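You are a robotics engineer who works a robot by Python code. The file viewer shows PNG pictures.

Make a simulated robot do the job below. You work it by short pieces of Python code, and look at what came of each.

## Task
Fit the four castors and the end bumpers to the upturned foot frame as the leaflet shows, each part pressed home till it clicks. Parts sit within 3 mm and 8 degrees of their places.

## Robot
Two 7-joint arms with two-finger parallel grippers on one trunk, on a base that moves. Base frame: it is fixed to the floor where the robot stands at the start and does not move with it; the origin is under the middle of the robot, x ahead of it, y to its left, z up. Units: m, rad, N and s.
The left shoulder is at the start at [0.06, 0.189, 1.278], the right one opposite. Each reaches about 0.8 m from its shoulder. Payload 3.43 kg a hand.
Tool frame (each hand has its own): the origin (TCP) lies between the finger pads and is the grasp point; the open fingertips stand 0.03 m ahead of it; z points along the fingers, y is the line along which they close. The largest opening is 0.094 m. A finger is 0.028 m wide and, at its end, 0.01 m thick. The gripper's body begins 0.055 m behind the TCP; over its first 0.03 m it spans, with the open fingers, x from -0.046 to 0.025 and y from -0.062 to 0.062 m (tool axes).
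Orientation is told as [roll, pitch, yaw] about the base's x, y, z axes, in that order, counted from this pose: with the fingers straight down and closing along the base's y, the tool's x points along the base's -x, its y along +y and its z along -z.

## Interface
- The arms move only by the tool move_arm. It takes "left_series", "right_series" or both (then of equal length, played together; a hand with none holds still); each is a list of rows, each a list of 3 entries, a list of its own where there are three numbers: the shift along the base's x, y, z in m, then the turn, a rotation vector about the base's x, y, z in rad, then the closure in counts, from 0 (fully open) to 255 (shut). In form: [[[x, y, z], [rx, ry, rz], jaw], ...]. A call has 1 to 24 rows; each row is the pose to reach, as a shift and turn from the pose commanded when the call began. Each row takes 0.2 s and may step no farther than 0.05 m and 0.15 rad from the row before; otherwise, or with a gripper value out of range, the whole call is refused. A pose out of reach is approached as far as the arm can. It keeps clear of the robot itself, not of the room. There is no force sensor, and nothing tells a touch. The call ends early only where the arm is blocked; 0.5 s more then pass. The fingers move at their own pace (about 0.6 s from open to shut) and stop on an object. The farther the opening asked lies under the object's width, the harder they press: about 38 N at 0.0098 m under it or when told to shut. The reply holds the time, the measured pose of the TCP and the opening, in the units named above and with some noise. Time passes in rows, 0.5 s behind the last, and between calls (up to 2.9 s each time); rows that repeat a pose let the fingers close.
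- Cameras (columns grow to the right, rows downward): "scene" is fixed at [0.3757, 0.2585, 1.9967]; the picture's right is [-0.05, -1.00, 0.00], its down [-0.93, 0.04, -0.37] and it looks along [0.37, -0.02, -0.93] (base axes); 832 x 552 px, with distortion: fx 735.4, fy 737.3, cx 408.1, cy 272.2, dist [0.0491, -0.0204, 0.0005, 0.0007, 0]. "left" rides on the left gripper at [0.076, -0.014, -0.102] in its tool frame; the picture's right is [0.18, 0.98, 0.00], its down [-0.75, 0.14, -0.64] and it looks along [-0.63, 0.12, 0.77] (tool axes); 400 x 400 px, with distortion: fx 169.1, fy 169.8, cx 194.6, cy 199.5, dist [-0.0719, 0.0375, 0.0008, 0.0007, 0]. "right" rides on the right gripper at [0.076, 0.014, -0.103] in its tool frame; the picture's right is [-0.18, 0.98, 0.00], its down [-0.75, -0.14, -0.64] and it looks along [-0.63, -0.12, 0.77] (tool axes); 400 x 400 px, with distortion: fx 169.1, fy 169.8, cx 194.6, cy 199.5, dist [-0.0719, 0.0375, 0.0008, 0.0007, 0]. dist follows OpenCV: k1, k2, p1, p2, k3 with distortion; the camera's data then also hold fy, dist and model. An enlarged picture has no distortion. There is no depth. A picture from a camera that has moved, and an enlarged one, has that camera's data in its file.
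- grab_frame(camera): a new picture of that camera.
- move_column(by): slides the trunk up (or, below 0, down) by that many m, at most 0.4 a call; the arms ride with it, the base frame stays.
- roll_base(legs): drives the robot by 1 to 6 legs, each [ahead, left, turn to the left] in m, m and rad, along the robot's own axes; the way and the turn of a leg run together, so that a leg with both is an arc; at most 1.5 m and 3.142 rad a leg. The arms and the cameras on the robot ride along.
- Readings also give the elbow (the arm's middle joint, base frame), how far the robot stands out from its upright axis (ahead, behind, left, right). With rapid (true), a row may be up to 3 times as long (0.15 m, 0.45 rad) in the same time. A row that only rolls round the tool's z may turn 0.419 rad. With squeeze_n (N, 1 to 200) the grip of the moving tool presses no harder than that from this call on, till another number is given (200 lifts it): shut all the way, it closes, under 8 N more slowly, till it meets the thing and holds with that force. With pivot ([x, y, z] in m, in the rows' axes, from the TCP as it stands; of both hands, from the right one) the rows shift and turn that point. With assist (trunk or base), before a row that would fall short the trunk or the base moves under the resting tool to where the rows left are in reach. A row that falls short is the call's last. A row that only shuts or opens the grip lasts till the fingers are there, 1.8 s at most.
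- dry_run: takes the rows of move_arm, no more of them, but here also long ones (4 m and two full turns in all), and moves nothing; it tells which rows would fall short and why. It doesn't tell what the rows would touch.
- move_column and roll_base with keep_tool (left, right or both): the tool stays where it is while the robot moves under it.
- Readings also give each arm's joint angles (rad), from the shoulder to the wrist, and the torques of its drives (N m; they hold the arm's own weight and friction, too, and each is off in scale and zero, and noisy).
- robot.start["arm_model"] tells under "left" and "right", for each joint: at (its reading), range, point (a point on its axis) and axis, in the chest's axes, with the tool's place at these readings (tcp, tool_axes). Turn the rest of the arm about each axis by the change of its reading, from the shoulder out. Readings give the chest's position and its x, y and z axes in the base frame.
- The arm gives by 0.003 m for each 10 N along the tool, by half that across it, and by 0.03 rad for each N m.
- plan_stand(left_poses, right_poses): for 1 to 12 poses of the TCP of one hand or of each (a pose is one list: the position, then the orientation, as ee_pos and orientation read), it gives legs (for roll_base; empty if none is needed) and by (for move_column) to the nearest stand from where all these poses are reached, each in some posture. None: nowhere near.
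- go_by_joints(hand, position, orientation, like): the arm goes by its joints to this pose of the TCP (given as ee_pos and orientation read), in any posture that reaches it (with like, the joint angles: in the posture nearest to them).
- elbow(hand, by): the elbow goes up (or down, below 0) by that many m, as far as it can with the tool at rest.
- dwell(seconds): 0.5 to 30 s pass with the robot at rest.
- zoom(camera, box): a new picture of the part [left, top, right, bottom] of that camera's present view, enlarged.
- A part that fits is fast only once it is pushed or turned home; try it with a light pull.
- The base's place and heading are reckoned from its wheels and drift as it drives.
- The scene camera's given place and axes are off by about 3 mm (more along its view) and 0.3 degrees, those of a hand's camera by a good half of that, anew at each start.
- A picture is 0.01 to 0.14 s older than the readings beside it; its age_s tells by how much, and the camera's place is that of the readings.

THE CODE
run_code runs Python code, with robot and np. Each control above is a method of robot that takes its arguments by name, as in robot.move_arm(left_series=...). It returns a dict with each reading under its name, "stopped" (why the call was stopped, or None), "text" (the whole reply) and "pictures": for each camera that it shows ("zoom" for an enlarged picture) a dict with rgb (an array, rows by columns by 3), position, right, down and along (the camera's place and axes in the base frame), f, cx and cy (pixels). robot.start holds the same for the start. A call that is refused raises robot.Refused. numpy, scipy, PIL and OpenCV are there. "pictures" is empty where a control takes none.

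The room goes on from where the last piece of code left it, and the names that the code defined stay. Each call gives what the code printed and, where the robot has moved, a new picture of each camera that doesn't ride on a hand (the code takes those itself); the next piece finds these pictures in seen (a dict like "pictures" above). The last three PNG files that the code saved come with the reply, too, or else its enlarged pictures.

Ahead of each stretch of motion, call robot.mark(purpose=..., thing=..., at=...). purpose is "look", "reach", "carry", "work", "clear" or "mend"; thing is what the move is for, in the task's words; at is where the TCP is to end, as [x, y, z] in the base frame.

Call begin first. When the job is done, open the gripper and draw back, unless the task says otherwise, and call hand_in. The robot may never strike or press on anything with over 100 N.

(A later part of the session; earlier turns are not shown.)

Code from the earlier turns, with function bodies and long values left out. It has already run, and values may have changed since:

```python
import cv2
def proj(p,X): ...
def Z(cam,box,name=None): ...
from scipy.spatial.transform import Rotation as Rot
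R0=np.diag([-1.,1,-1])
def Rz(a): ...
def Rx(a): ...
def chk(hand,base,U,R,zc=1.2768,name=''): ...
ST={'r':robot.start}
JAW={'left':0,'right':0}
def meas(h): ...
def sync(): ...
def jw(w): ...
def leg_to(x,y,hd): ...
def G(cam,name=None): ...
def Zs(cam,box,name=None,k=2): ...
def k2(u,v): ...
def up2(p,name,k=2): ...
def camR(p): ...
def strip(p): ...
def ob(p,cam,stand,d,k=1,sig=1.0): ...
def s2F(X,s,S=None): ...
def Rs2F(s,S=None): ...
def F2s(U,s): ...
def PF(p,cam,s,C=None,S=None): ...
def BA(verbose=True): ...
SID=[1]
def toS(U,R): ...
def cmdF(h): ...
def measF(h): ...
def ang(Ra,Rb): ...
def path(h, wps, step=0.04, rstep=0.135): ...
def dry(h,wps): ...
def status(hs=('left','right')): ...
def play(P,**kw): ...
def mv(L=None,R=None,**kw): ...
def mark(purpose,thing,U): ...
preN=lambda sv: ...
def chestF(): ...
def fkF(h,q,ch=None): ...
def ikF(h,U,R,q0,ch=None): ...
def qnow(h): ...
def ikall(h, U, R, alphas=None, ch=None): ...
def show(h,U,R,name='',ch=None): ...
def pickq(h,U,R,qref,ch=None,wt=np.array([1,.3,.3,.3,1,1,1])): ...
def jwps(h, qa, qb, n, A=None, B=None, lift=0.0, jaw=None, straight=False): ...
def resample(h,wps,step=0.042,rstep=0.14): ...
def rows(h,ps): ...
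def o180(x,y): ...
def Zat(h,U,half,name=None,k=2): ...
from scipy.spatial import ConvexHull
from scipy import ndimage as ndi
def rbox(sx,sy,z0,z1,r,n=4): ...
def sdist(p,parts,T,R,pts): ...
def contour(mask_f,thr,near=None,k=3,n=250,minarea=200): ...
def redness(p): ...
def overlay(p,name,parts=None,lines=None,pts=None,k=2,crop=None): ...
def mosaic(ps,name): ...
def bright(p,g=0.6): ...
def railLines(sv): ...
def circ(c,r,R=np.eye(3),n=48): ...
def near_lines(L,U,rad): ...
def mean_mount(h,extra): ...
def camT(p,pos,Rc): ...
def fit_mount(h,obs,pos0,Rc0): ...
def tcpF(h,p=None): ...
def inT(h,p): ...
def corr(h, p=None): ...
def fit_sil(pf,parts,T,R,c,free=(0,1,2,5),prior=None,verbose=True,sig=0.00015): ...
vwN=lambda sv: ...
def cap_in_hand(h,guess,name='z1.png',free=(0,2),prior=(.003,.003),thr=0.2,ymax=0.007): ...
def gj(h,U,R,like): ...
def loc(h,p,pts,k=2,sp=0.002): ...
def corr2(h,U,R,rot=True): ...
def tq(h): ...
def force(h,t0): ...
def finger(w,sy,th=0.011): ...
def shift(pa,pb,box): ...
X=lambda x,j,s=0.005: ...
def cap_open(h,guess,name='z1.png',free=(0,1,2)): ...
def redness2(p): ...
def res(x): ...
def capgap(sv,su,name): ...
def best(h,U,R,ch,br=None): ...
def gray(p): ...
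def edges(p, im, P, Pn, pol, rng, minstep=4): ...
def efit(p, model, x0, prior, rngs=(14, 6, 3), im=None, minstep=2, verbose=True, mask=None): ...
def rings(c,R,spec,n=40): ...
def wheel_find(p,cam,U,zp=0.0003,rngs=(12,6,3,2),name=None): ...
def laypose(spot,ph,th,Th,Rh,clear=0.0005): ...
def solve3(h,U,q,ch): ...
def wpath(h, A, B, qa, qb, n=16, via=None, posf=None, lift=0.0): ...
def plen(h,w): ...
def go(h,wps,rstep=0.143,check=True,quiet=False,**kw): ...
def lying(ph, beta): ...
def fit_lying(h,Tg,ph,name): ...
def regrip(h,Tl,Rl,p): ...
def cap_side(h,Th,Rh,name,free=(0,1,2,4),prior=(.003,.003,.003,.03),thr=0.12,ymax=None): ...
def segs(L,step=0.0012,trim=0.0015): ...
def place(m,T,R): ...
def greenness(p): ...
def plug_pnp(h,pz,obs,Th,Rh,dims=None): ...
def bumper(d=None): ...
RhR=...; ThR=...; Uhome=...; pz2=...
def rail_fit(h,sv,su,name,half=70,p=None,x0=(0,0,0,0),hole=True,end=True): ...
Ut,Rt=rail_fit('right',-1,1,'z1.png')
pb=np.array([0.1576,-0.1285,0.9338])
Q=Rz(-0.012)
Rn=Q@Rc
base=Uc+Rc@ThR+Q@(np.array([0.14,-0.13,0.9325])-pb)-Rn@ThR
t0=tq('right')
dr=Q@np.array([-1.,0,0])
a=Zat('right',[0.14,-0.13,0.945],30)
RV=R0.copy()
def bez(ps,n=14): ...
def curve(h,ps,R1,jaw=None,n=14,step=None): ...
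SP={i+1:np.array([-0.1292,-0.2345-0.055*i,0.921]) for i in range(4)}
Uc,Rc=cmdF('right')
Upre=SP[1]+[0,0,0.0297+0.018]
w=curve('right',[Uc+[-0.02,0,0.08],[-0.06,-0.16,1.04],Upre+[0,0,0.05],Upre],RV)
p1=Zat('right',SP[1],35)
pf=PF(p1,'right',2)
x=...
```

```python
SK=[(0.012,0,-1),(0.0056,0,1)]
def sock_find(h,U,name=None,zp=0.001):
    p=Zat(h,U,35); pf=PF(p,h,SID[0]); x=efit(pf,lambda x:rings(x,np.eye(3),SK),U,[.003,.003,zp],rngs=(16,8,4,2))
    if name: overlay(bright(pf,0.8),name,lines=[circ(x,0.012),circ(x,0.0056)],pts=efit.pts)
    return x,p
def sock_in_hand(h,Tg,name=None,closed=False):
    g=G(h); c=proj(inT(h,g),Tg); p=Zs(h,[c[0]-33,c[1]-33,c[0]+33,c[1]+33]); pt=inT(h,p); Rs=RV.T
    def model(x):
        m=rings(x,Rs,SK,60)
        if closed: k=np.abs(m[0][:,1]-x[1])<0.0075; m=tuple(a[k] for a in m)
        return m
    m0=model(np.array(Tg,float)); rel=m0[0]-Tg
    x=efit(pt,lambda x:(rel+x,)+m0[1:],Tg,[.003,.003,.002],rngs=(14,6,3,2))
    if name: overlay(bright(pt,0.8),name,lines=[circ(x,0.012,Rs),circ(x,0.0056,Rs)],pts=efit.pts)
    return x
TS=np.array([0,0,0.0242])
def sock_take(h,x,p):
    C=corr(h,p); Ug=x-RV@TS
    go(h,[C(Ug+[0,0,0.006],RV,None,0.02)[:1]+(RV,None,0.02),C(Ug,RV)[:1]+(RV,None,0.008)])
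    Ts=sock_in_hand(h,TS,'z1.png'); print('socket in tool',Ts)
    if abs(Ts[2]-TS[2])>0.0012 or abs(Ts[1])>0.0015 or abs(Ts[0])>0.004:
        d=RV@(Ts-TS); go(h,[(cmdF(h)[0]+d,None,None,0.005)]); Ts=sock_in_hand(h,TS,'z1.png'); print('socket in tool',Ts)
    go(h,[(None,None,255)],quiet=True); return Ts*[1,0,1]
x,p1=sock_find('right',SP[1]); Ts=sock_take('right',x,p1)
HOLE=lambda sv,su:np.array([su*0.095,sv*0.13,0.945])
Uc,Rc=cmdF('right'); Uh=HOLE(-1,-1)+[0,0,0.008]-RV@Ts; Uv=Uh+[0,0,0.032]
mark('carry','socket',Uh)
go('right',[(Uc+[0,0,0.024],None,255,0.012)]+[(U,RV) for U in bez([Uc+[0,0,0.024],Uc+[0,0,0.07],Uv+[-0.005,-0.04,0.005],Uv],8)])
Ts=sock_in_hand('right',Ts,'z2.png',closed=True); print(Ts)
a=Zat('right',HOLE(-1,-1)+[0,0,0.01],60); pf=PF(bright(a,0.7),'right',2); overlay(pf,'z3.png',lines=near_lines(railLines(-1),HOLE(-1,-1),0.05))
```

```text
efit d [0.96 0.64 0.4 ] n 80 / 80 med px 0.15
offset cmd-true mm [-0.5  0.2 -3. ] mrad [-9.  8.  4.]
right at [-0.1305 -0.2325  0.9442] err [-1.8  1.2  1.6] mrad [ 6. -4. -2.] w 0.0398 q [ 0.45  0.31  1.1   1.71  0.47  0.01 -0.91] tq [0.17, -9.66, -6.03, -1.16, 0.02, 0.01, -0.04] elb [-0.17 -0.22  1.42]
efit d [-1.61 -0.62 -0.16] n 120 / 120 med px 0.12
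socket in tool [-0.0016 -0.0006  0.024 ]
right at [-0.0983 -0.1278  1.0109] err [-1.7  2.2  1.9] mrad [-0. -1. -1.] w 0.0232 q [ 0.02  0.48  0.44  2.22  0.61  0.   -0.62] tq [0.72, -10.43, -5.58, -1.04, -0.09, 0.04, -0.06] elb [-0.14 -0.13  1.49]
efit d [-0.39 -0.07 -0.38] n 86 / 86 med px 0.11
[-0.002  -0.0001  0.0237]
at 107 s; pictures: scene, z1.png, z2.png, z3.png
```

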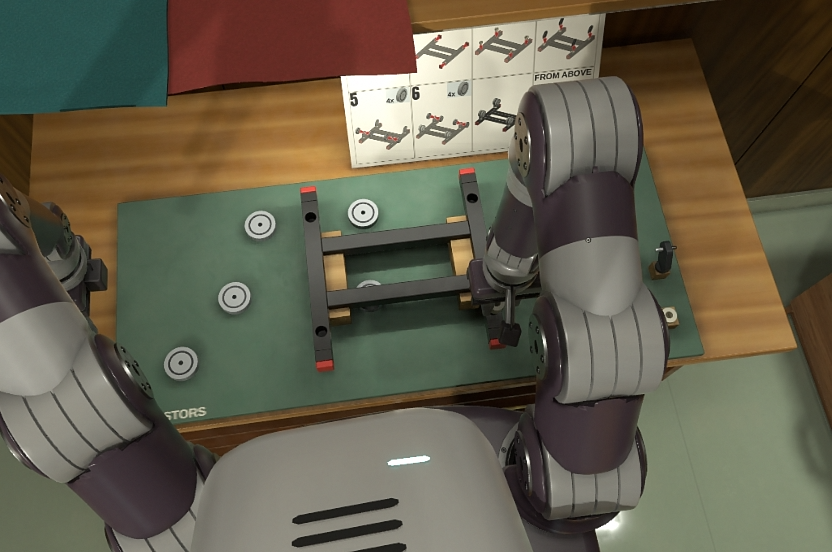

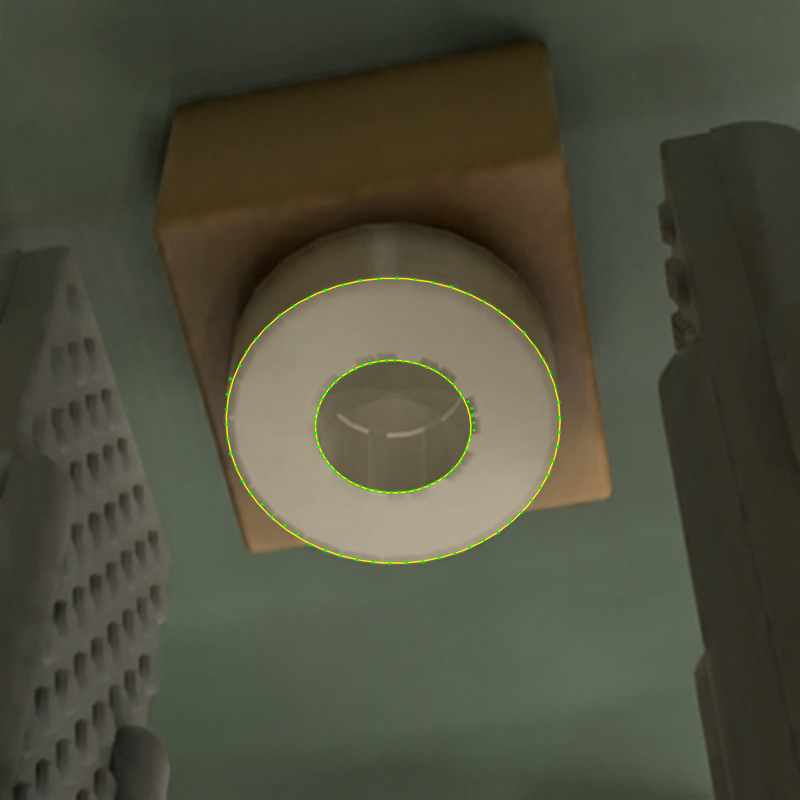

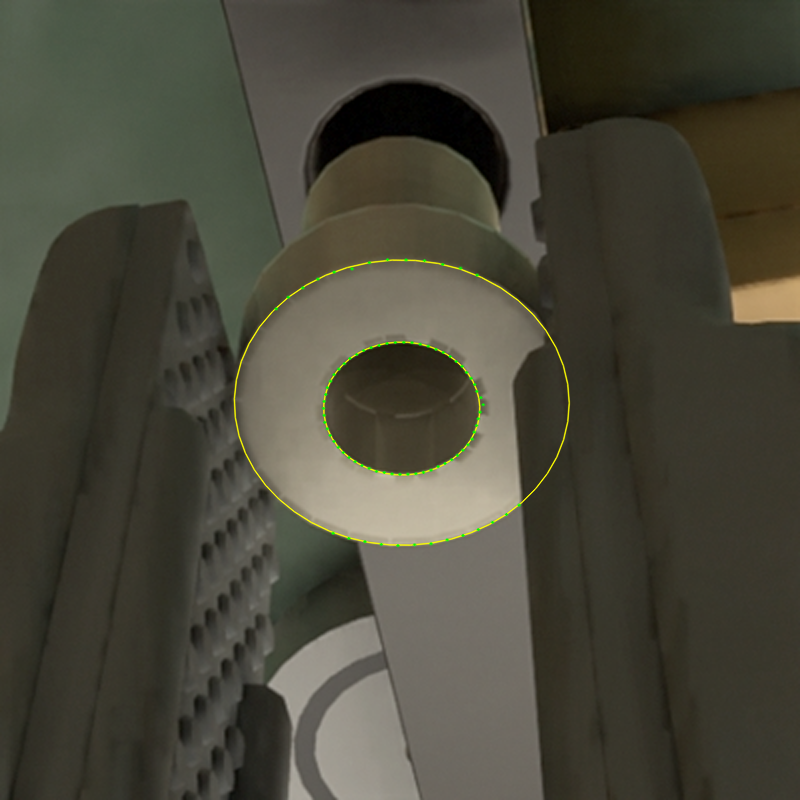

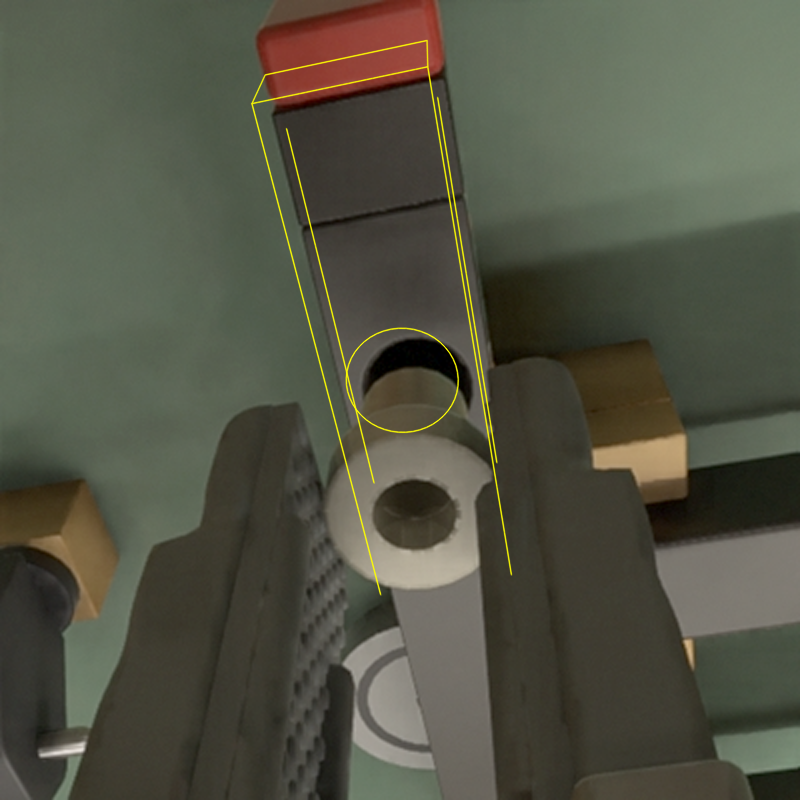

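```python
def boxv(x0,x1,y0,y1,z0,z1): return np.array([[x,y,z] for x in(x0,x1) for y in(y0,y1) for z in(z0,z1)])
def cyl(T,R,r,z0,z1): return np.vstack([circ(T+R[:,2]*z,r,R,24) for z in(z0,z1)])
def occl(h,p,held=(),margin=3):
    w=ST['r'][h+'_gripper_width']; pt=inT(h,p); Vs=list(held)+[boxv(-0.046,0.026,-0.066,0.066,-0.06,-0.053)]
    for s in(-1,1): Vs+=[boxv(-0.0145,0.0145,s*(w/2-0.001),s*(w/2+0.0115),-0.05,0.0303),boxv(-0.0145,0.0145,s*(w/2-0.002),s*(w/2+0.018),-0.055,0.012)]
    Es=[ConvexHull(proj(pt,V)).equations for V in Vs]
    return lambda q:np.all([(q@E[:,:2].T+E[:,2]).max(1)>margin for E in Es],0)
def frame_model(cam,c,rad,holes=True):
    L=[]
    for sv in(-1,1):
        for s in(-1,1):
            v=sv*0.13+s*0.0125; low=(cam[1]-v)*s>0; z=0.92 if low else 0.945; e=0.00015
            for a,b in(((-0.139,-0.125),(-0.122,-0.075),(0.075,0.122),(0.125,0.139)) if s*sv<0 else ((-0.139,-0.125),(-0.122,-0.02),(0.045,0.122),(0.125,0.139))):
                L.append(((a,v-s*e,z),(b,v-s*e,z),(0,s,0),1))
        for su in(-1,1): L.append(((su*0.1243,sv*0.13-0.011,0.945),(su*0.1243,sv*0.13+0.011,0.945),(su,0,0),1))
    m=segs(L,0.001,0.0005)
    if holes:
        for sv in(-1,1):
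            for su in(-1,1): m=tuple(np.concatenate([a,b]) for a,b in zip(m,rings(HOLE(sv,su),np.eye(3),[(0.0093,0,1)],60)))
    k=np.linalg.norm((m[0]-c)[:,:2],axis=1)<rad; return tuple(a[k] for a in m)
def frame_fit(h,c,held=(),name='z1.png',half=60,rad=0.047,holes=True,x0=(0,0,0,0),look=None,extra_mask=None,rngs=(16,8,4,2)):
    c=np.array(c,float); p=Zat(h,c if look is None else look,half); pf=PF(p,h,SID[0]); m=frame_model(pf['position'],c,rad,holes)
    un=lambda x:(c+x[:3]-Rz(x[3])@c,Rz(x[3])); mk=occl(h,p,held)
    x=efit(pf,lambda x:place(m,*un(x)),x0,[.003,.003,.002,.015],rngs=rngs,mask=mk if extra_mask is None else (lambda q:mk(q)&extra_mask(pf,q))); T,Q=un(x)
    if name: overlay(bright(pf,0.7),name,lines=[l@Q.T+T for l in near_lines(railLines(np.sign(c[1])),c,0.055)],pts=efit.pts)
    U,R=tcpF(h,p); return Q.T@(U-T),Q.T@R,Q
sockV=lambda Ts:[cyl(Ts,RV.T,0.0123,0,-0.008),cyl(Ts,RV.T,0.009,-0.008,-0.028)]
Ut,Rt,Q=frame_fit('right',HOLE(-1,-1),sockV(Ts),look=HOLE(-1,-1)+[-0.012,0,0],half=45)
ps_=Ut+Rt@Ts; print('socket top',ps_,'rel hole',ps_-HOLE(-1,-1),'axis',-Rt[:,2])
g=G('right'); c=proj(inT('right',g),Ts+[0,0,0.02]); pz=Zs('right',[c[0]-22,c[1]-22,c[0]+22,c[1]+22])
overlay(bright(inT('right',pz)),'z2.png',lines=[circ(Ts+[0,0,z],r,RV.T) for z,r in((0.008,0.012),(0.024,0.0085),(0.028,0.0085))])
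```

```text
efit d [ 1.59  2.09  1.1  -4.65] n 124 / 229 med px 0.19
socket top [-0.0979 -0.1296  0.9874] rel hole [-0.0029  0.0004  0.0424] axis [-0.0011 -0.0024  1.    ]
at 107 s; pictures: z1.png, z2.png
```

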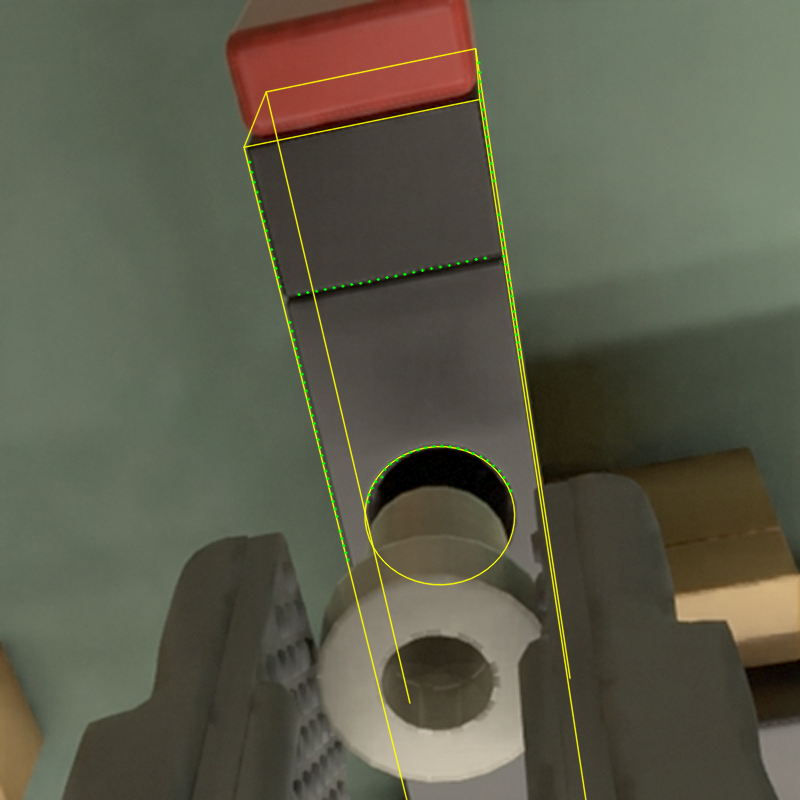

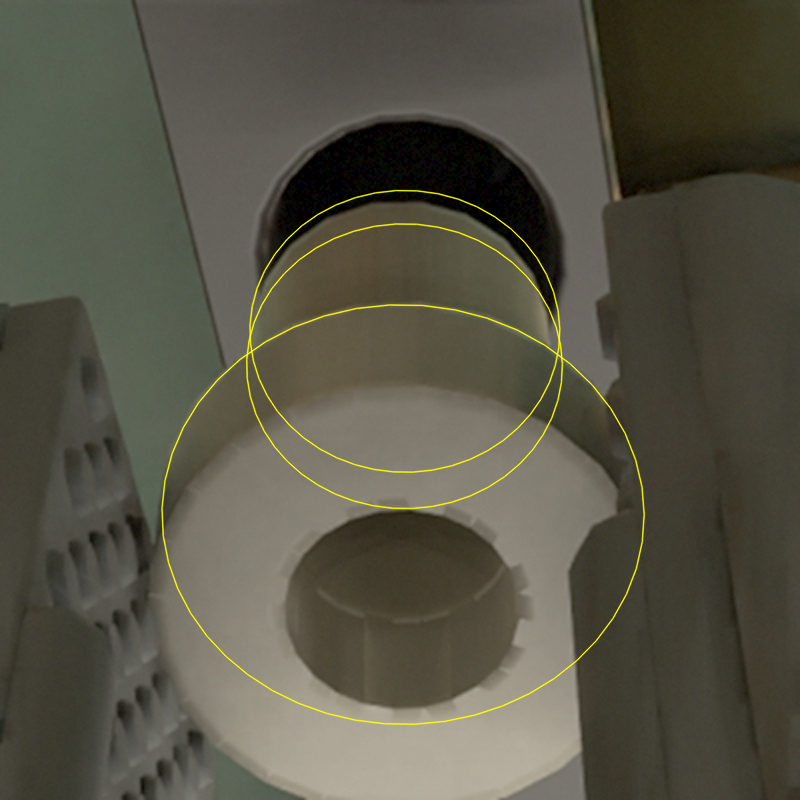

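```python
def insert_down(h,delta,depth_free,thing,over=0.005,entry=0.006):
    # delta: shift that takes the part to its seated place; depth_free: length of the part's stem
    Uc,Rc=cmdF(h); home=Uc+delta; t0=tq(h); e0=measF(h)[0]-Uc
    mark('work',thing,home)
    go(h,[(home+[0,0,depth_free+0.003],None,255,0.008),(home+[0,0,depth_free-entry],None,255,0.005)]); F=force(h,t0)
    e=measF(h)[0]-cmdF(h)[0]-e0
    if e[2]>0.003 or F[2]<-8: print('blocked at entry',e); return home,t0,False
    go(h,[(home+[0,0,0.001],None,255,0.008),(home-[0,0,over],None,255,0.003)]); force(h,t0); return home,t0,True
home,t0,ok=insert_down('right',Q@(HOLE(-1,-1)+[0,0,0.008]-ps_),0.020,'socket')
a=Zat('right',HOLE(-1,-1),35); up2(bright(a),'z1.png')
Ut,Rt,Q=frame_fit('right',HOLE(-1,-1),sockV(Ts),name='z2.png',look=HOLE(-1,-1)+[-0.015,0,0],half=50,holes=False); print('socket top rel hole',Ut+Rt@sock_in_hand('right',Ts,closed=True)-HOLE(-1,-1))
```

```text
right at [-0.0943 -0.1286  0.9905] err [-0.6  1.8  1.9] mrad [ 4. -1. -0.] w 0.0232 q [ 0.02  0.44  0.64  2.05  0.61  0.   -0.63] tq [0.89, -10.35, -5.82, -1.01, -0.11, -0.04, -0.05] elb [-0.13 -0.13  1.47]
force by hand ~ [-0.  -0.7  0.4]
right at [-0.0941 -0.1297  0.9751] err [-0.5  0.8  5.5] mrad [ 5. -8. -2.] w 0.0232 q [ 0.02  0.4   0.79  1.94  0.61  0.01 -0.63] tq [0.22, -5.25, -2.34, 0.66, -0.08, 0.37, 0.0] elb [-0.14 -0.13  1.45]
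force by hand ~ [ -1.7   0.9 -15.5]
efit d [ 0.    2.12  0.54 -1.53] n 66 / 169 med px 0.16
efit d [-0.01 -0.01  0.03] n 86 / 86 med px 0.15
socket top rel hole [0.0039 0.0001 0.0083]
at 109 s; pictures: scene, z1.png, z2.png
```

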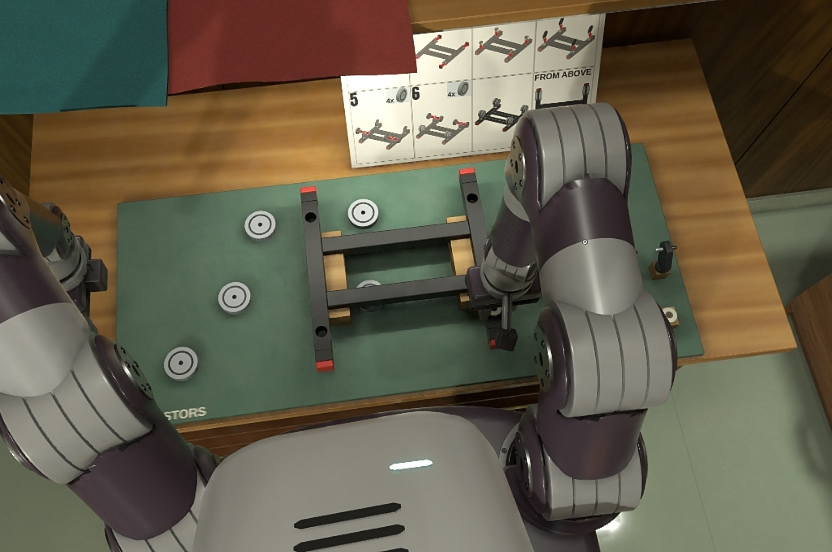

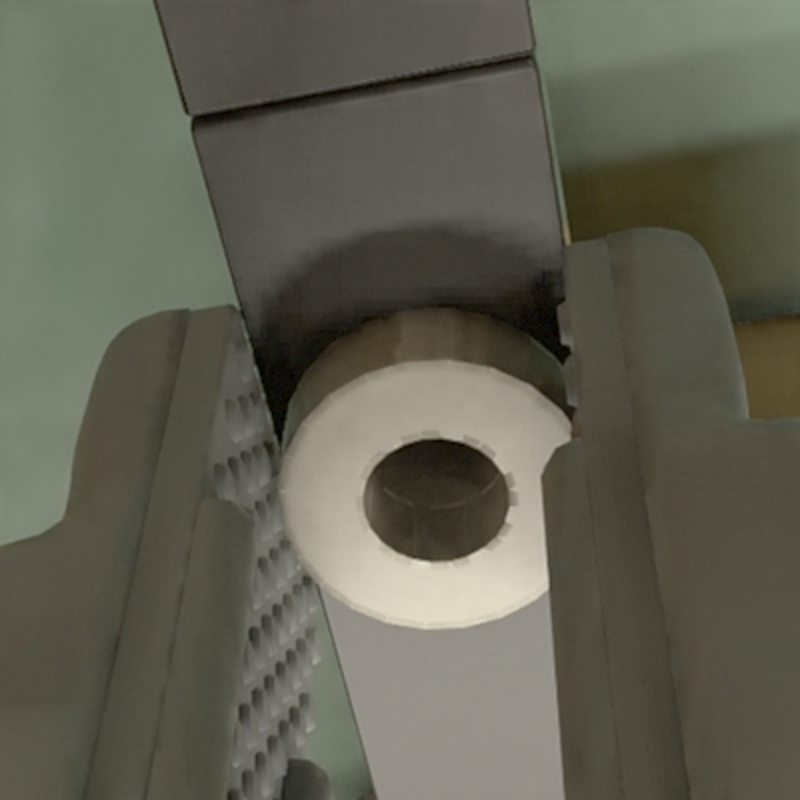

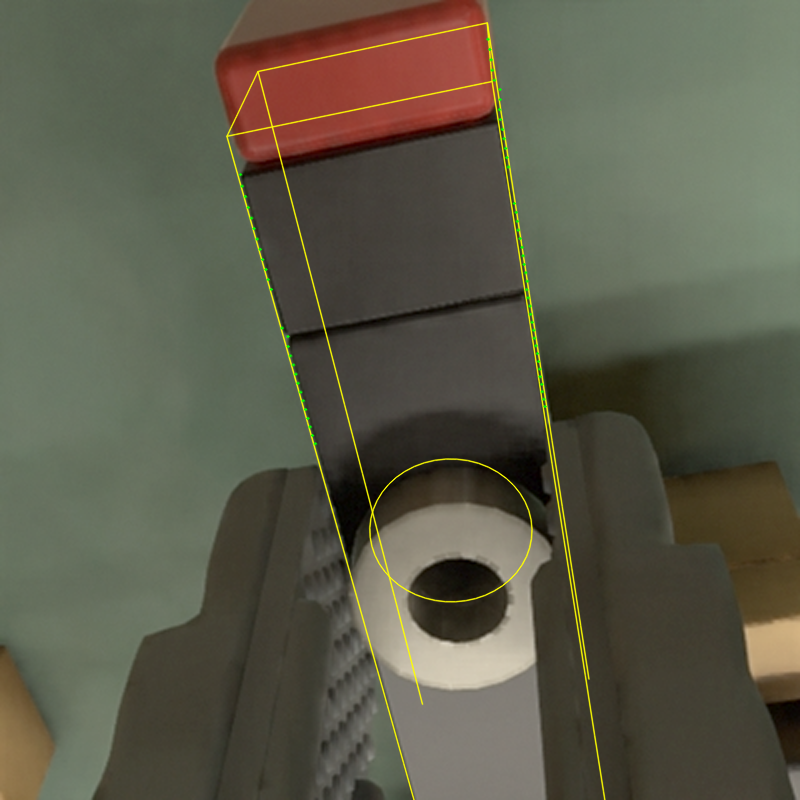

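```python
def Zbox(h,box): return Z(h,box)
def boxat(h,U,half):
    g=G(h); c=np.clip(proj(PF(g,h,SID[0]),U),half,400-half); return [c[0]-half,c[1]-half,c[0]+half,c[1]+half]
def pull_test(h,Ucmd,look,t0,half=45,name='z1.png',roi=(100,40,300,200)):
    bx=boxat(h,look,half); a=Z(h,bx); u0=measF(h)[0]
    go(h,[(Ucmd,None,255,0.004)]); F=force(h,t0); b=Z(h,bx)
    print('hand moved mm',np.round((measF(h)[0]-u0)*1000,1),'picture shift px',shift(a,b,roi))
    mosaic([bright(a,0.7),bright(b,0.7)],name); return F
pull_test('right',home+[0,0,0.003],HOLE(-1,-1)+[-0.012,0,0],t0)
```

```text
right at [-0.0944 -0.1288  0.976 ] err [-0.7  1.6 -1.6] mrad [ 3.  2. -3.] w 0.0232 q [ 0.02  0.42  0.75  1.97  0.61  0.01 -0.62] tq [0.68, -11.54, -5.93, -0.47, -0.04, 0.04, -0.04] elb [-0.13 -0.13  1.46]
force by hand ~ [-1.3 -1.   5.1]
hand moved mm [-0.2  0.8  0.9] picture shift px [0.3 0. ]
at 110 s; pictures: scene, z1.png
```

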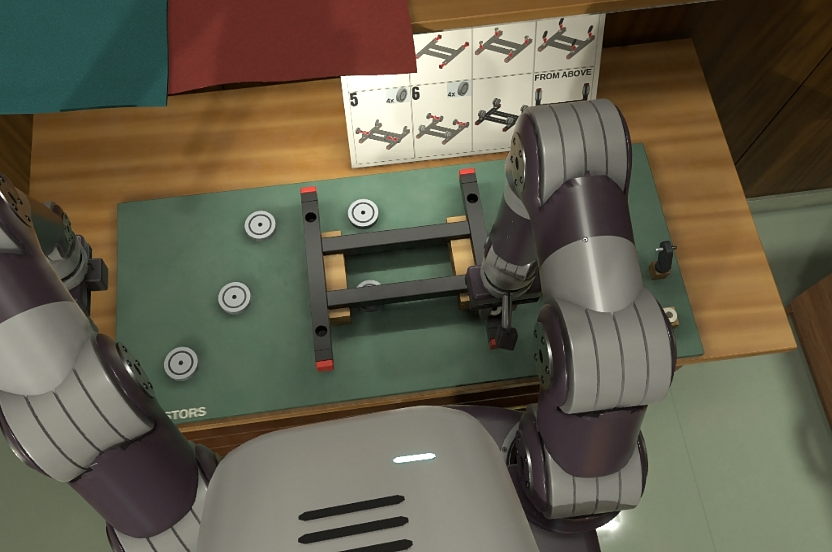

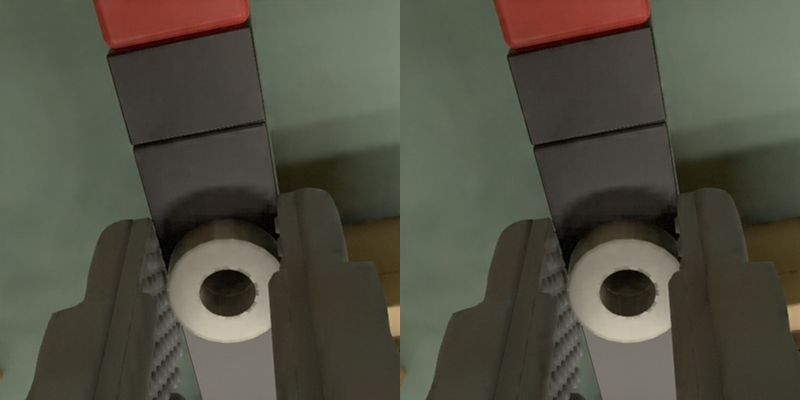

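```python
def coarse(pf,m,mk,rng=0.007,st=0.0005,axes=((1,0,0),(0,1,0))):
    im=cv2.GaussianBlur(gray(pf),(0,0),1.2); im=np.log(im+12); P,Tn,O,pol=m; g=np.arange(-rng,rng+1e-9,st); best=(-1e9,None); A=np.array(axes,float)
    a=proj(pf,P); tt=proj(pf,P+1e-4*Tn)-a; oo=proj(pf,P+1e-4*O)-a; n=np.c_[-tt[:,1],tt[:,0]]; n/=np.linalg.norm(n,axis=1)[:,None]+1e-12; n*=np.sign((n*oo).sum(1))[:,None]
    J=[(proj(pf,P+1e-3*ax)-a)*1e3 for ax in A]; Hh,W=im.shape
    for du in g:
        for dv in g:
            q=a+J[0]*du+J[1]*dv; ok=(q[:,0]>3)&(q[:,1]>3)&(q[:,0]<W-4)&(q[:,1]<Hh-4)
            if mk is not None: ok&=mk(q)
            f=lambda s:ndi.map_coordinates(im,[(q+s*n)[:,1],(q+s*n)[:,0]],order=1,mode='nearest')
            d=f(1.5)-f(-1.5); d=np.where(pol==0,abs(d),d*pol); sc=np.clip(d,-0.1,0.25)[ok].sum()
            if sc>best[0]: best=(sc,du*A[0]+dv*A[1])
    return best[1]
def frame_fit(h,c,held=(),name='z1.png',half=60,rad=0.047,holes=True,look=None,extra_mask=None):
    c=np.array(c,float); p=Zat(h,c if look is None else look,half); pf=PF(p,h,SID[0]); m=frame_model(pf['position'],c,rad,holes)
    un=lambda x:(c+x[:3]-Rz(x[3])@c,Rz(x[3])); mk0=occl(h,p,held); mk=mk0 if extra_mask is None else (lambda q:mk0(q)&extra_mask(pf,q))
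    x0=np.r_[coarse(pf,m,mk),0]
    x=efit(pf,lambda x:place(m,*un(x)),x0,[.003,.003,.002,.015],rngs=(6,4,2),mask=mk); T,Q=un(x); print('frame seen at',np.round(x*1000,1))
    if name: overlay(bright(pf,0.7),name,lines=[l@Q.T+T for l in near_lines(railLines(np.sign(c[1])),c,0.055)],pts=efit.pts)
    U,R=tcpF(h,p); return Q.T@(U-T),Q.T@R,Q
def fetch_socket(i,sv,su,back,out):
    h='right'; Upre=SP[i]+[0,0,0.0297+0.018]
    mark('clear','socket',cmdF(h)[0]+[0,0,0.02]); go(h,[(None,None,jw(0.040))],quiet=True)
    Uc=cmdF(h)[0]; mark('reach','socket',SP[i]+[0,0,0.024])
    go(h,curve(h,[Uc+[0,0,0.04]]+back+[Upre+[0,0,0.035],Upre],RV))
    x,p=sock_find(h,SP[i]); Ts=sock_take(h,x,p)
    Uc=cmdF(h)[0]; Uh=HOLE(sv,su)+[0,0,0.008]-RV@Ts; Uv=Uh+[0.002,-0.002,0.026]
    mark('carry','socket',Uh); U1=Uc+[0,0,0.023]
    pts=bez([U1,U1+[0,0,0.05]]+out+[Uv],14); print('lowest stem tip',[round(U[2]-0.052,3) for U in pts[1::2]],[tuple(np.round(U[:2],2)) for U in pts[1::2]])
    go(h,[(U1,None,255,0.012)]+[(U,RV) for U in pts])
    return align_socket(Ts,sv,su)
def align_socket(Ts,sv,su):
    h='right'; Ts=sock_in_hand(h,Ts,closed=True); H_=HOLE(sv,su)
    Ut,Rt,Q=frame_fit(h,H_,sockV(Ts),look=H_+[-0.012 if su<0 else -0.004,0,0],half=48,name='z2.png'); ps_=Ut+Rt@Ts; print('in tool',Ts,'socket top rel hole',ps_-H_)
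    return Ts,Q@(H_+[0,0,0.008]-ps_)
Ts,dl=fetch_socket(2,1,-1,[[-0.125,-0.2,1.0]],[[-0.17,-0.15,1.04],[-0.12,0.08,1.02]])
```

```text
right at [-0.1298 -0.2887  0.969 ] err [-0.6  0.8  0.3] mrad [ 3.  1. -1.] w 0.0397 q [ 0.63  0.55  0.6   1.99  0.27  0.01 -0.9 ] tq [0.13, -10.41, -5.72, -0.91, -0.03, -0.02, -0.01] elb [-0.16 -0.27  1.45]
efit d [1.19 0.75 0.67] n 80 / 80 med px 0.16
offset cmd-true mm [ 0.6 -0.5 -3.8] mrad [-2.  0.  5.]
right at [-0.1282 -0.2891  0.9435] err [-0.8  0.1  1.5] mrad [ 4.  2. -3.] w 0.0397 q [ 0.62  0.54  0.78  1.82  0.27  0.01 -0.89] tq [0.55, -10.72, -5.98, -0.84, -0.07, 0.06, -0.03] elb [-0.16 -0.27  1.42]
efit d [ 0.77  0.23 -0.14] n 119 / 120 med px 0.18
socket in tool [0.0008 0.0002 0.0241]
lowest stem tip [np.float64(0.938), np.float64(0.957), np.float64(0.967), np.float64(0.971), np.float64(0.968), np.float64(0.961), np.float64(0.951)] [(np.float64(-0.13), np.float64(-0.27)), (np.float64(-0.14), np.float64(-0.23)), (np.float64(-0.14), np.float64(-0.16)), (np.float64(-0.14), np.float64(-0.08)), (np.float64(-0.13), np.float64(0.01)), (np.float64(-0.11), np.float64(0.08)), (np.float64(-0.09), np.float64(0.13))]
right at [-0.093   0.1302  1.0041] err [-0.7  2.2  1.1] mrad [ 2.  2. -3.] w 0.0228 q [-0.76  0.69  0.29  1.86  0.01  0.3   0.76] tq [0.76, -13.32, -6.74, -2.23, 0.02, -0.03, -0.07] elb [-0.18  0.05  1.46]
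efit d [-0.32 -0.06 -0.57] n 85 / 86 med px 0.13
efit d [-0.91  0.09  3.02 -6.53] n 107 / 229 med px 0.15
frame seen at [ 3.6  2.1  3.  -6.5]
in tool [ 0.0005 -0.0001  0.0235] socket top rel hole [-0.001  -0.0018  0.0339]
at 118 s; pictures: scene, z1.png, z2.png
```

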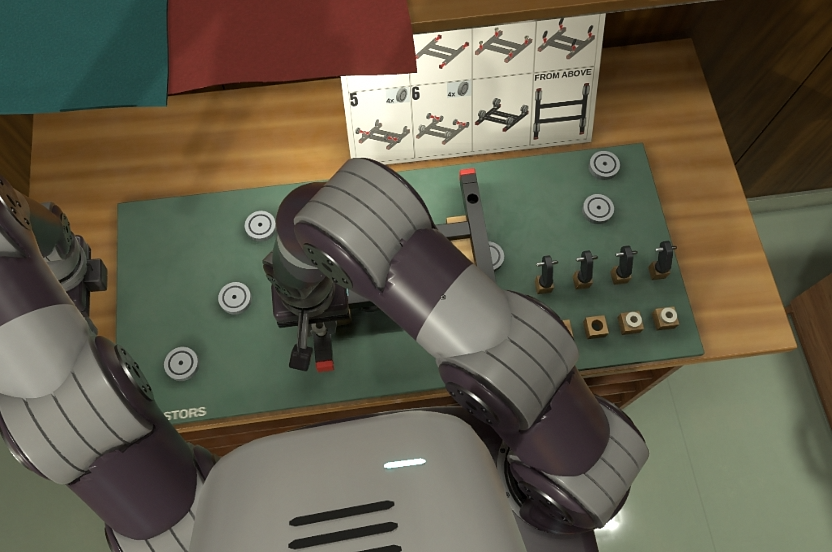

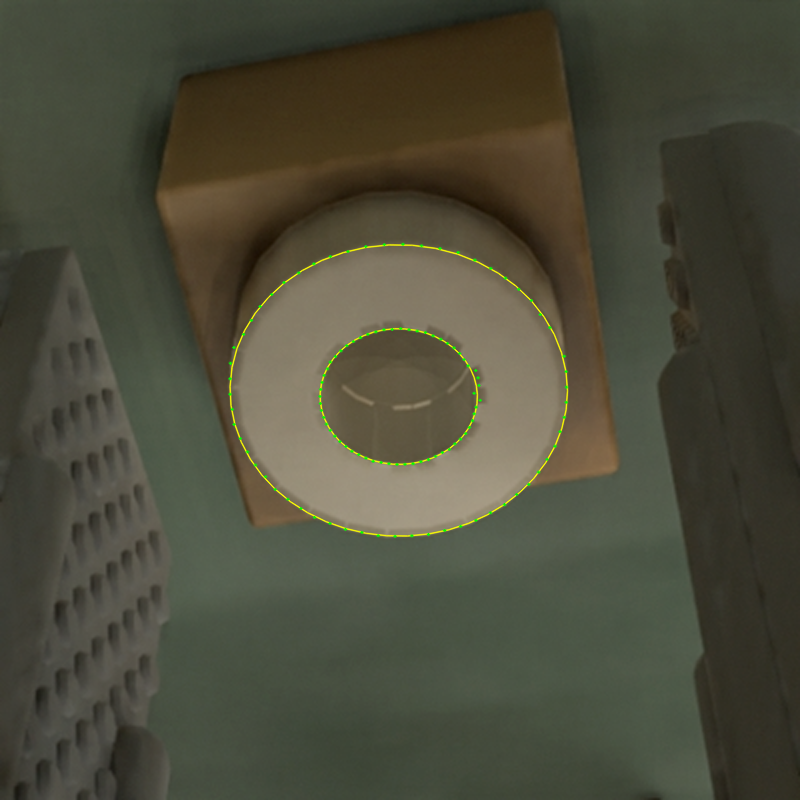

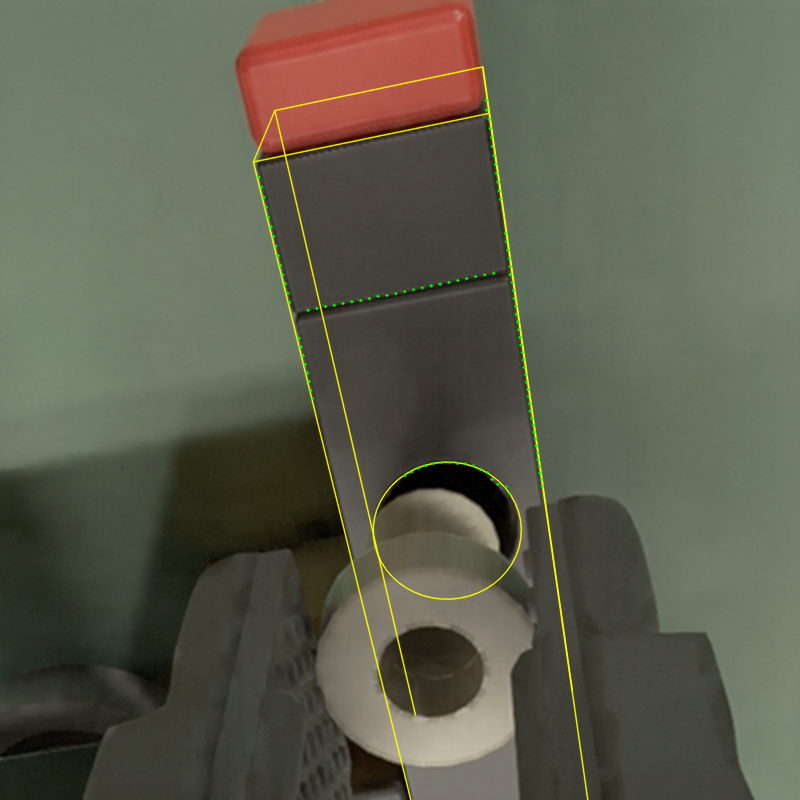

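```python
EZ={}
def seat_socket(sv,su,dl,over=0.005):
    h='right'; e0=measF(h)[0]-cmdF(h)[0]
    home,t0,ok=insert_down(h,dl,0.020,'socket',over=over)
    if not ok: return
    F=force(h,t0); stiff=3400.
    if F[2]>-12:
        extra=(15+F[2])/stiff; go(h,[(cmdF(h)[0]-[0,0,extra],None,255,0.003)]); F=force(h,t0)
    zero=cmdF(h)[0]+[0,0,-F[2]/stiff]; print('zero-force point vs planned mm',np.round((zero-home)[2]*1000,1))
    pull_test(h,zero+[0,0,0.003],HOLE(sv,su)+[-0.012,0,0],t0)
    Ts2=sock_in_hand(h,Ts,closed=True); Ut,Rt,Q=frame_fit(h,HOLE(sv,su),sockV(Ts2),name='z2.png',look=HOLE(sv,su)+[-0.015,0,0],half=50,holes=False); print('socket top rel hole',Ut+Rt@Ts2-HOLE(sv,su))
seat_socket(1,-1,dl)
```

```text
right at [-0.0906  0.1308  0.9923] err [0.7 1.1 1.2] mrad [ 2.  2. -3.] w 0.0228 q [-0.76  0.72  0.3   1.84  0.01  0.28  0.76] tq [0.44, -13.13, -6.39, -1.88, -0.05, 0.25, -0.03] elb [-0.17  0.05  1.45]
force by hand ~ [-1.2 -0.4  0.6]
right at [-0.0923  0.1309  0.9761] err [-1.   1.1  4. ] mrad [ 4. -2. -2.] w 0.0228 q [-0.76  0.76  0.32  1.81  0.    0.25  0.76] tq [-0.08, -10.45, -4.49, -0.25, 0.16, 0.7, -0.04] elb [-0.17  0.06  1.44]
force by hand ~ [-4.1 -0.7 -4.3]
force by hand ~ [-4.1 -0.7 -4.3]
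right at [-0.0923  0.1309  0.9761] err [-1.   1.1  7.1] mrad [ 4. -2. -2.] w 0.0228 q [-0.76  0.76  0.32  1.81  0.    0.25  0.76] tq [-0.18, -7.6, -2.99, -0.24, 0.02, 0.41, 0.0] elb [-0.16  0.06  1.44]
force by hand ~ [ -2.8   0.4 -13. ]
zero-force point vs planned mm -4.3
right at [-0.0926  0.1307  0.9761] err [-1.4  1.   0.3] mrad [ 1.  1. -1.] w 0.0228 q [-0.77  0.76  0.32  1.82  0.01  0.25  0.76] tq [0.01, -14.35, -6.53, -1.09, -0.01, 0.6, 0.07] elb [-0.17  0.06  1.43]
force by hand ~ [-3.6 -1.1  4.9]
hand moved mm [-0.3 -0.2  0. ] picture shift px [-0.3 -0.1]
efit d [-0.02 -0.01  0.01] n 78 / 86 med px 0.13
efit d [ 0.41 -0.3  -0.17 -0.76] n 80 / 169 med px 0.13
frame seen at [ 2.9  0.7 -0.2 -0.8]
socket top rel hole [0.0003 0.0001 0.0084]
at 122 s; pictures: scene, z1.png, z2.png
```

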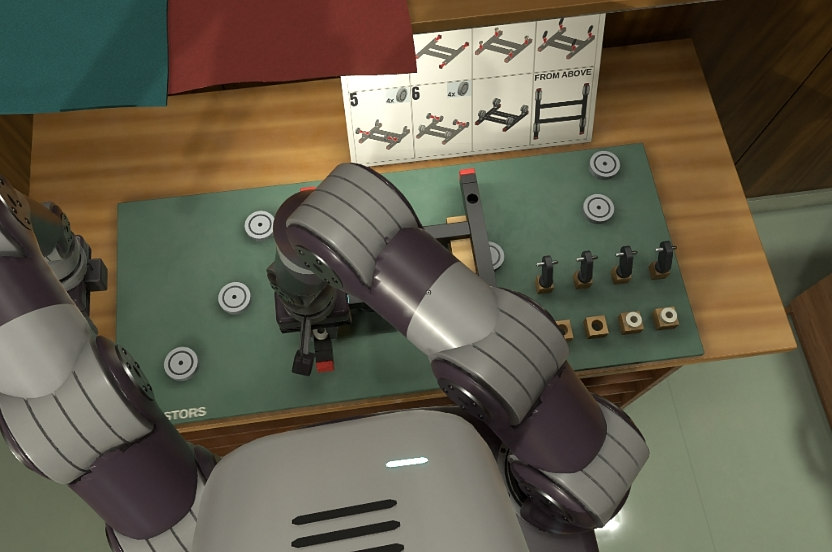

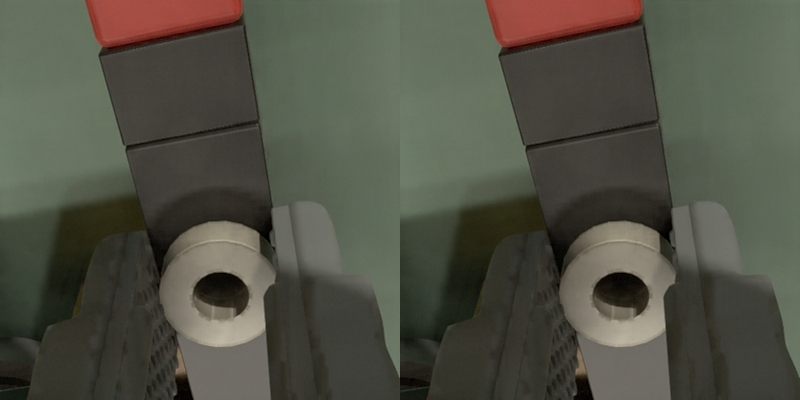

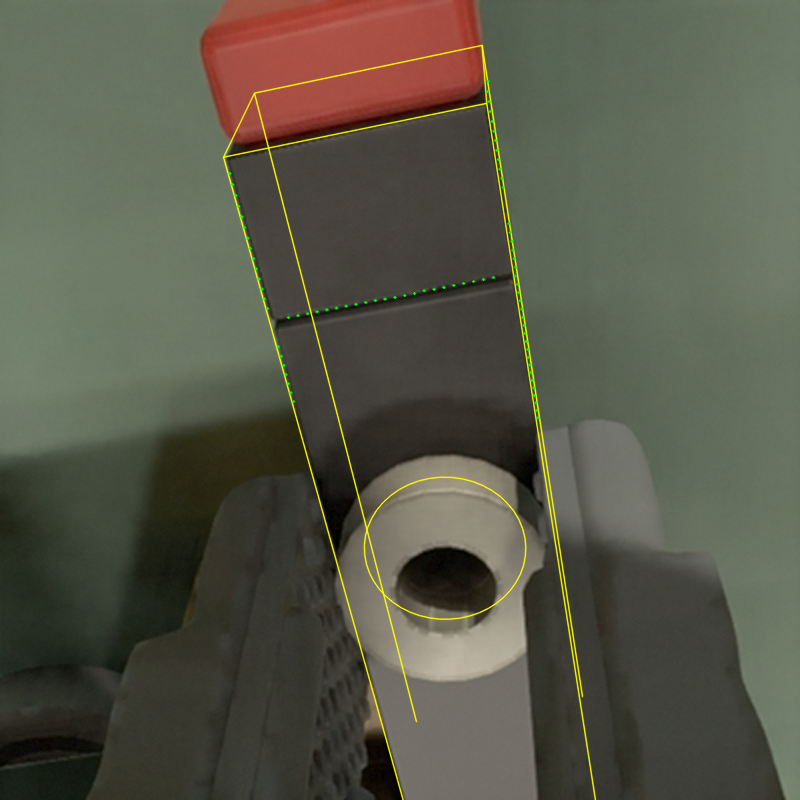

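```python
t0=np.array([0.44,-13.13,-6.39,-1.88,-0.05,0.25,-0.03])
pull_test('right',cmdF('right')[0]+[0,0,0.0025],HOLE(1,-1)+[-0.012,0,0],t0)
```

```text
right at [-0.0904  0.1308  0.9771] err [ 0.9  1.1 -1.2] mrad [ 1.  2. -1.] w 0.0228 q [-0.77  0.75  0.32  1.82  0.01  0.25  0.76] tq [-0.94, -14.92, -7.57, -1.5, 0.03, 0.87, 0.09] elb [-0.17  0.06  1.44]
force by hand ~ [-4.4  0.6  8. ]
hand moved mm [2.2 0.1 1. ] picture shift px [0. 0.]
at 123 s; pictures: scene, z1.png
```

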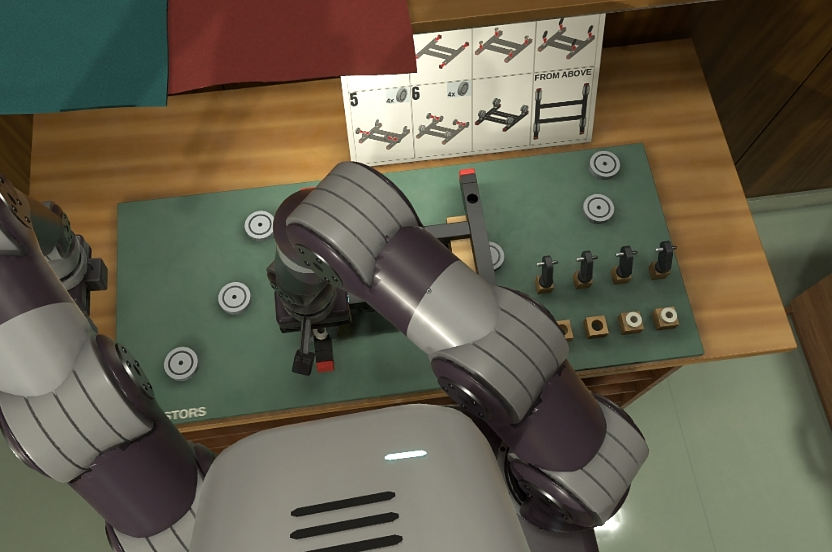

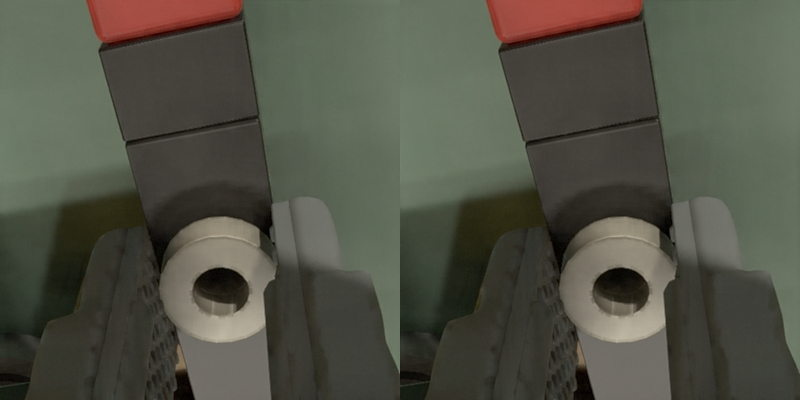

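```python
DZ={'right':0.0022,'left':0.003}
def frame_fit(h,c,held=(),name='z1.png',half=60,rad=0.047,holes=True,look=None,extra_mask=None,zknown=False):
    c=np.array(c,float); p=Zat(h,c if look is None else look,half); pf=PF(p,h,SID[0]); U,R=tcpF(h,p); pz=0.002
    if zknown:
        dz=cmdF(h)[0][2]+DZ[h]-U[2]; pf['position']=pf['position']+[0,0,dz]; U=U+[0,0,dz]; pz=0.00015
    m=frame_model(pf['position'],c,rad,holes)
    un=lambda x:(c+x[:3]-Rz(x[3])@c,Rz(x[3])); mk0=occl(h,p,held); mk=mk0 if extra_mask is None else (lambda q:mk0(q)&extra_mask(pf,q))
    x0=np.r_[coarse(pf,m,mk),0]
    x=efit(pf,lambda x:place(m,*un(x)),x0,[.003,.003,pz,.015],rngs=(6,4,2),mask=mk); T,Q=un(x); print('frame seen at',np.round(x*1000,1))
    if name: overlay(bright(pf,0.7),name,lines=[l@Q.T+T for l in near_lines(railLines(np.sign(c[1])),c,0.055)],pts=efit.pts)
    return Q.T@(U-T),Q.T@R,Q
def align_socket(Ts,sv,su):
    h='right'; Ts=sock_in_hand(h,Ts,closed=True); H_=HOLE(sv,su)
    Ut,Rt,Q=frame_fit(h,H_,sockV(Ts),look=H_+[-0.012 if su<0 else -0.004,0,0],half=48,name='z2.png',zknown=True); ps_=Ut+Rt@Ts; print('in tool',Ts,'socket top rel hole',ps_-H_)
    return Ts,Q@(H_+[0,0,0.008]-ps_)
def seat_socket(sv,su,dl,over=0.0055):
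    h='right'; home,t0,ok=insert_down(h,dl,0.020,'socket',over=over)
    if not ok: return
    F=force(h,t0)
    if F[2]>-10: go(h,[(cmdF(h)[0]-[0,0,(15+F[2])/3000],None,255,0.003)]); F=force(h,t0)
    Uc=cmdF(h)[0]; Uc[2]=measF(h)[0][2]-0.0013+0.0033
    pull_test(h,Uc,HOLE(sv,su)+[-0.012,0,0],t0)
    Ts2=sock_in_hand(h,Ts,closed=True); Ut,Rt,Q=frame_fit(h,HOLE(sv,su),sockV(Ts2),name='z2.png',look=HOLE(sv,su)+[-0.015,0,0],half=50,holes=False); print('socket top rel hole',Ut+Rt@Ts2-HOLE(sv,su))
Ts,dl=fetch_socket(3,-1,1,[[-0.14,0.0,1.01],[-0.15,-0.25,1.0]],[[-0.15,-0.25,1.07],[0.02,-0.16,1.05]])
```

```text
right at [-0.1316 -0.3447  0.9725] err [-2.4 -0.2  3.8] mrad [ 2. -2. -2.] w 0.0396 q [ 0.78  0.61  0.5   1.92  0.04  0.11 -0.82] tq [0.02, -12.05, -6.07, -1.31, -0.04, -0.05, -0.06] elb [-0.18 -0.3   1.44]
efit d [0.66 1.75 0.23] n 80 / 80 med px 0.13
offset cmd-true mm [ 1.3 -0.4 -4.3] mrad [-5.  3.  2.]
right at [-0.128  -0.3422  0.9434] err [-0.7  0.9  2.4] mrad [-0. -2. -1.] w 0.0396 q [ 0.76  0.69  0.52  1.86  0.05  0.06 -0.82] tq [0.28, -12.57, -6.02, -1.04, -0.04, 0.0, -0.04] elb [-0.16 -0.31  1.42]
efit d [ 0.92 -0.87 -1.28] n 114 / 120 med px 0.16
socket in tool [ 0.0009 -0.0009  0.0229]
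right at [-0.1277 -0.3431  0.9439] err [0.5 0.9 1.6] mrad [-0. -2. -1.] w 0.0396 q [ 0.77  0.69  0.52  1.86  0.05  0.07 -0.82] tq [0.55, -12.2, -6.17, -1.23, -0.05, 0.08, -0.03] elb [-0.17 -0.31  1.42]
efit d [0.79 0.05 0.08] n 116 / 120 med px 0.17
socket in tool [0.0008 0.0001 0.0243]
lowest stem tip [np.float64(0.942), np.float64(0.966), np.float64(0.984), np.float64(0.991), np.float64(0.988), np.float64(0.974), np.float64(0.951)] [(np.float64(-0.13), np.float64(-0.33)), (np.float64(-0.12), np.float64(-0.31)), (np.float64(-0.1), np.float64(-0.27)), (np.float64(-0.06), np.float64(-0.23)), (np.float64(-0.01), np.float64(-0.19)), (np.float64(0.05), np.float64(-0.15)), (np.float64(0.1), np.float64(-0.13))]
right at [ 0.0979 -0.1301  1.0042] err [0.1 1.9 0.9] mrad [ 0.  0. -1.] w 0.0229 q [ 0.02  0.84  0.26  1.47  0.    0.57 -0.02] tq [0.53, -15.81, -8.21, -3.42, -0.07, -0.04, -0.01] elb [-0.08 -0.13  1.42]
efit d [-0.29 -0.01  0.26] n 68 / 86 med px 0.18
efit d [-0.58  0.25  1.22 -2.7 ] n 99 / 229 med px 0.12
frame seen at [ 1.4  0.7  1.2 -2.7]
in tool [ 0.0005 -0.      0.0245] socket top rel hole [-0.0009 -0.0006  0.0347]
at 132 s; pictures: scene, z1.png, z2.png
```

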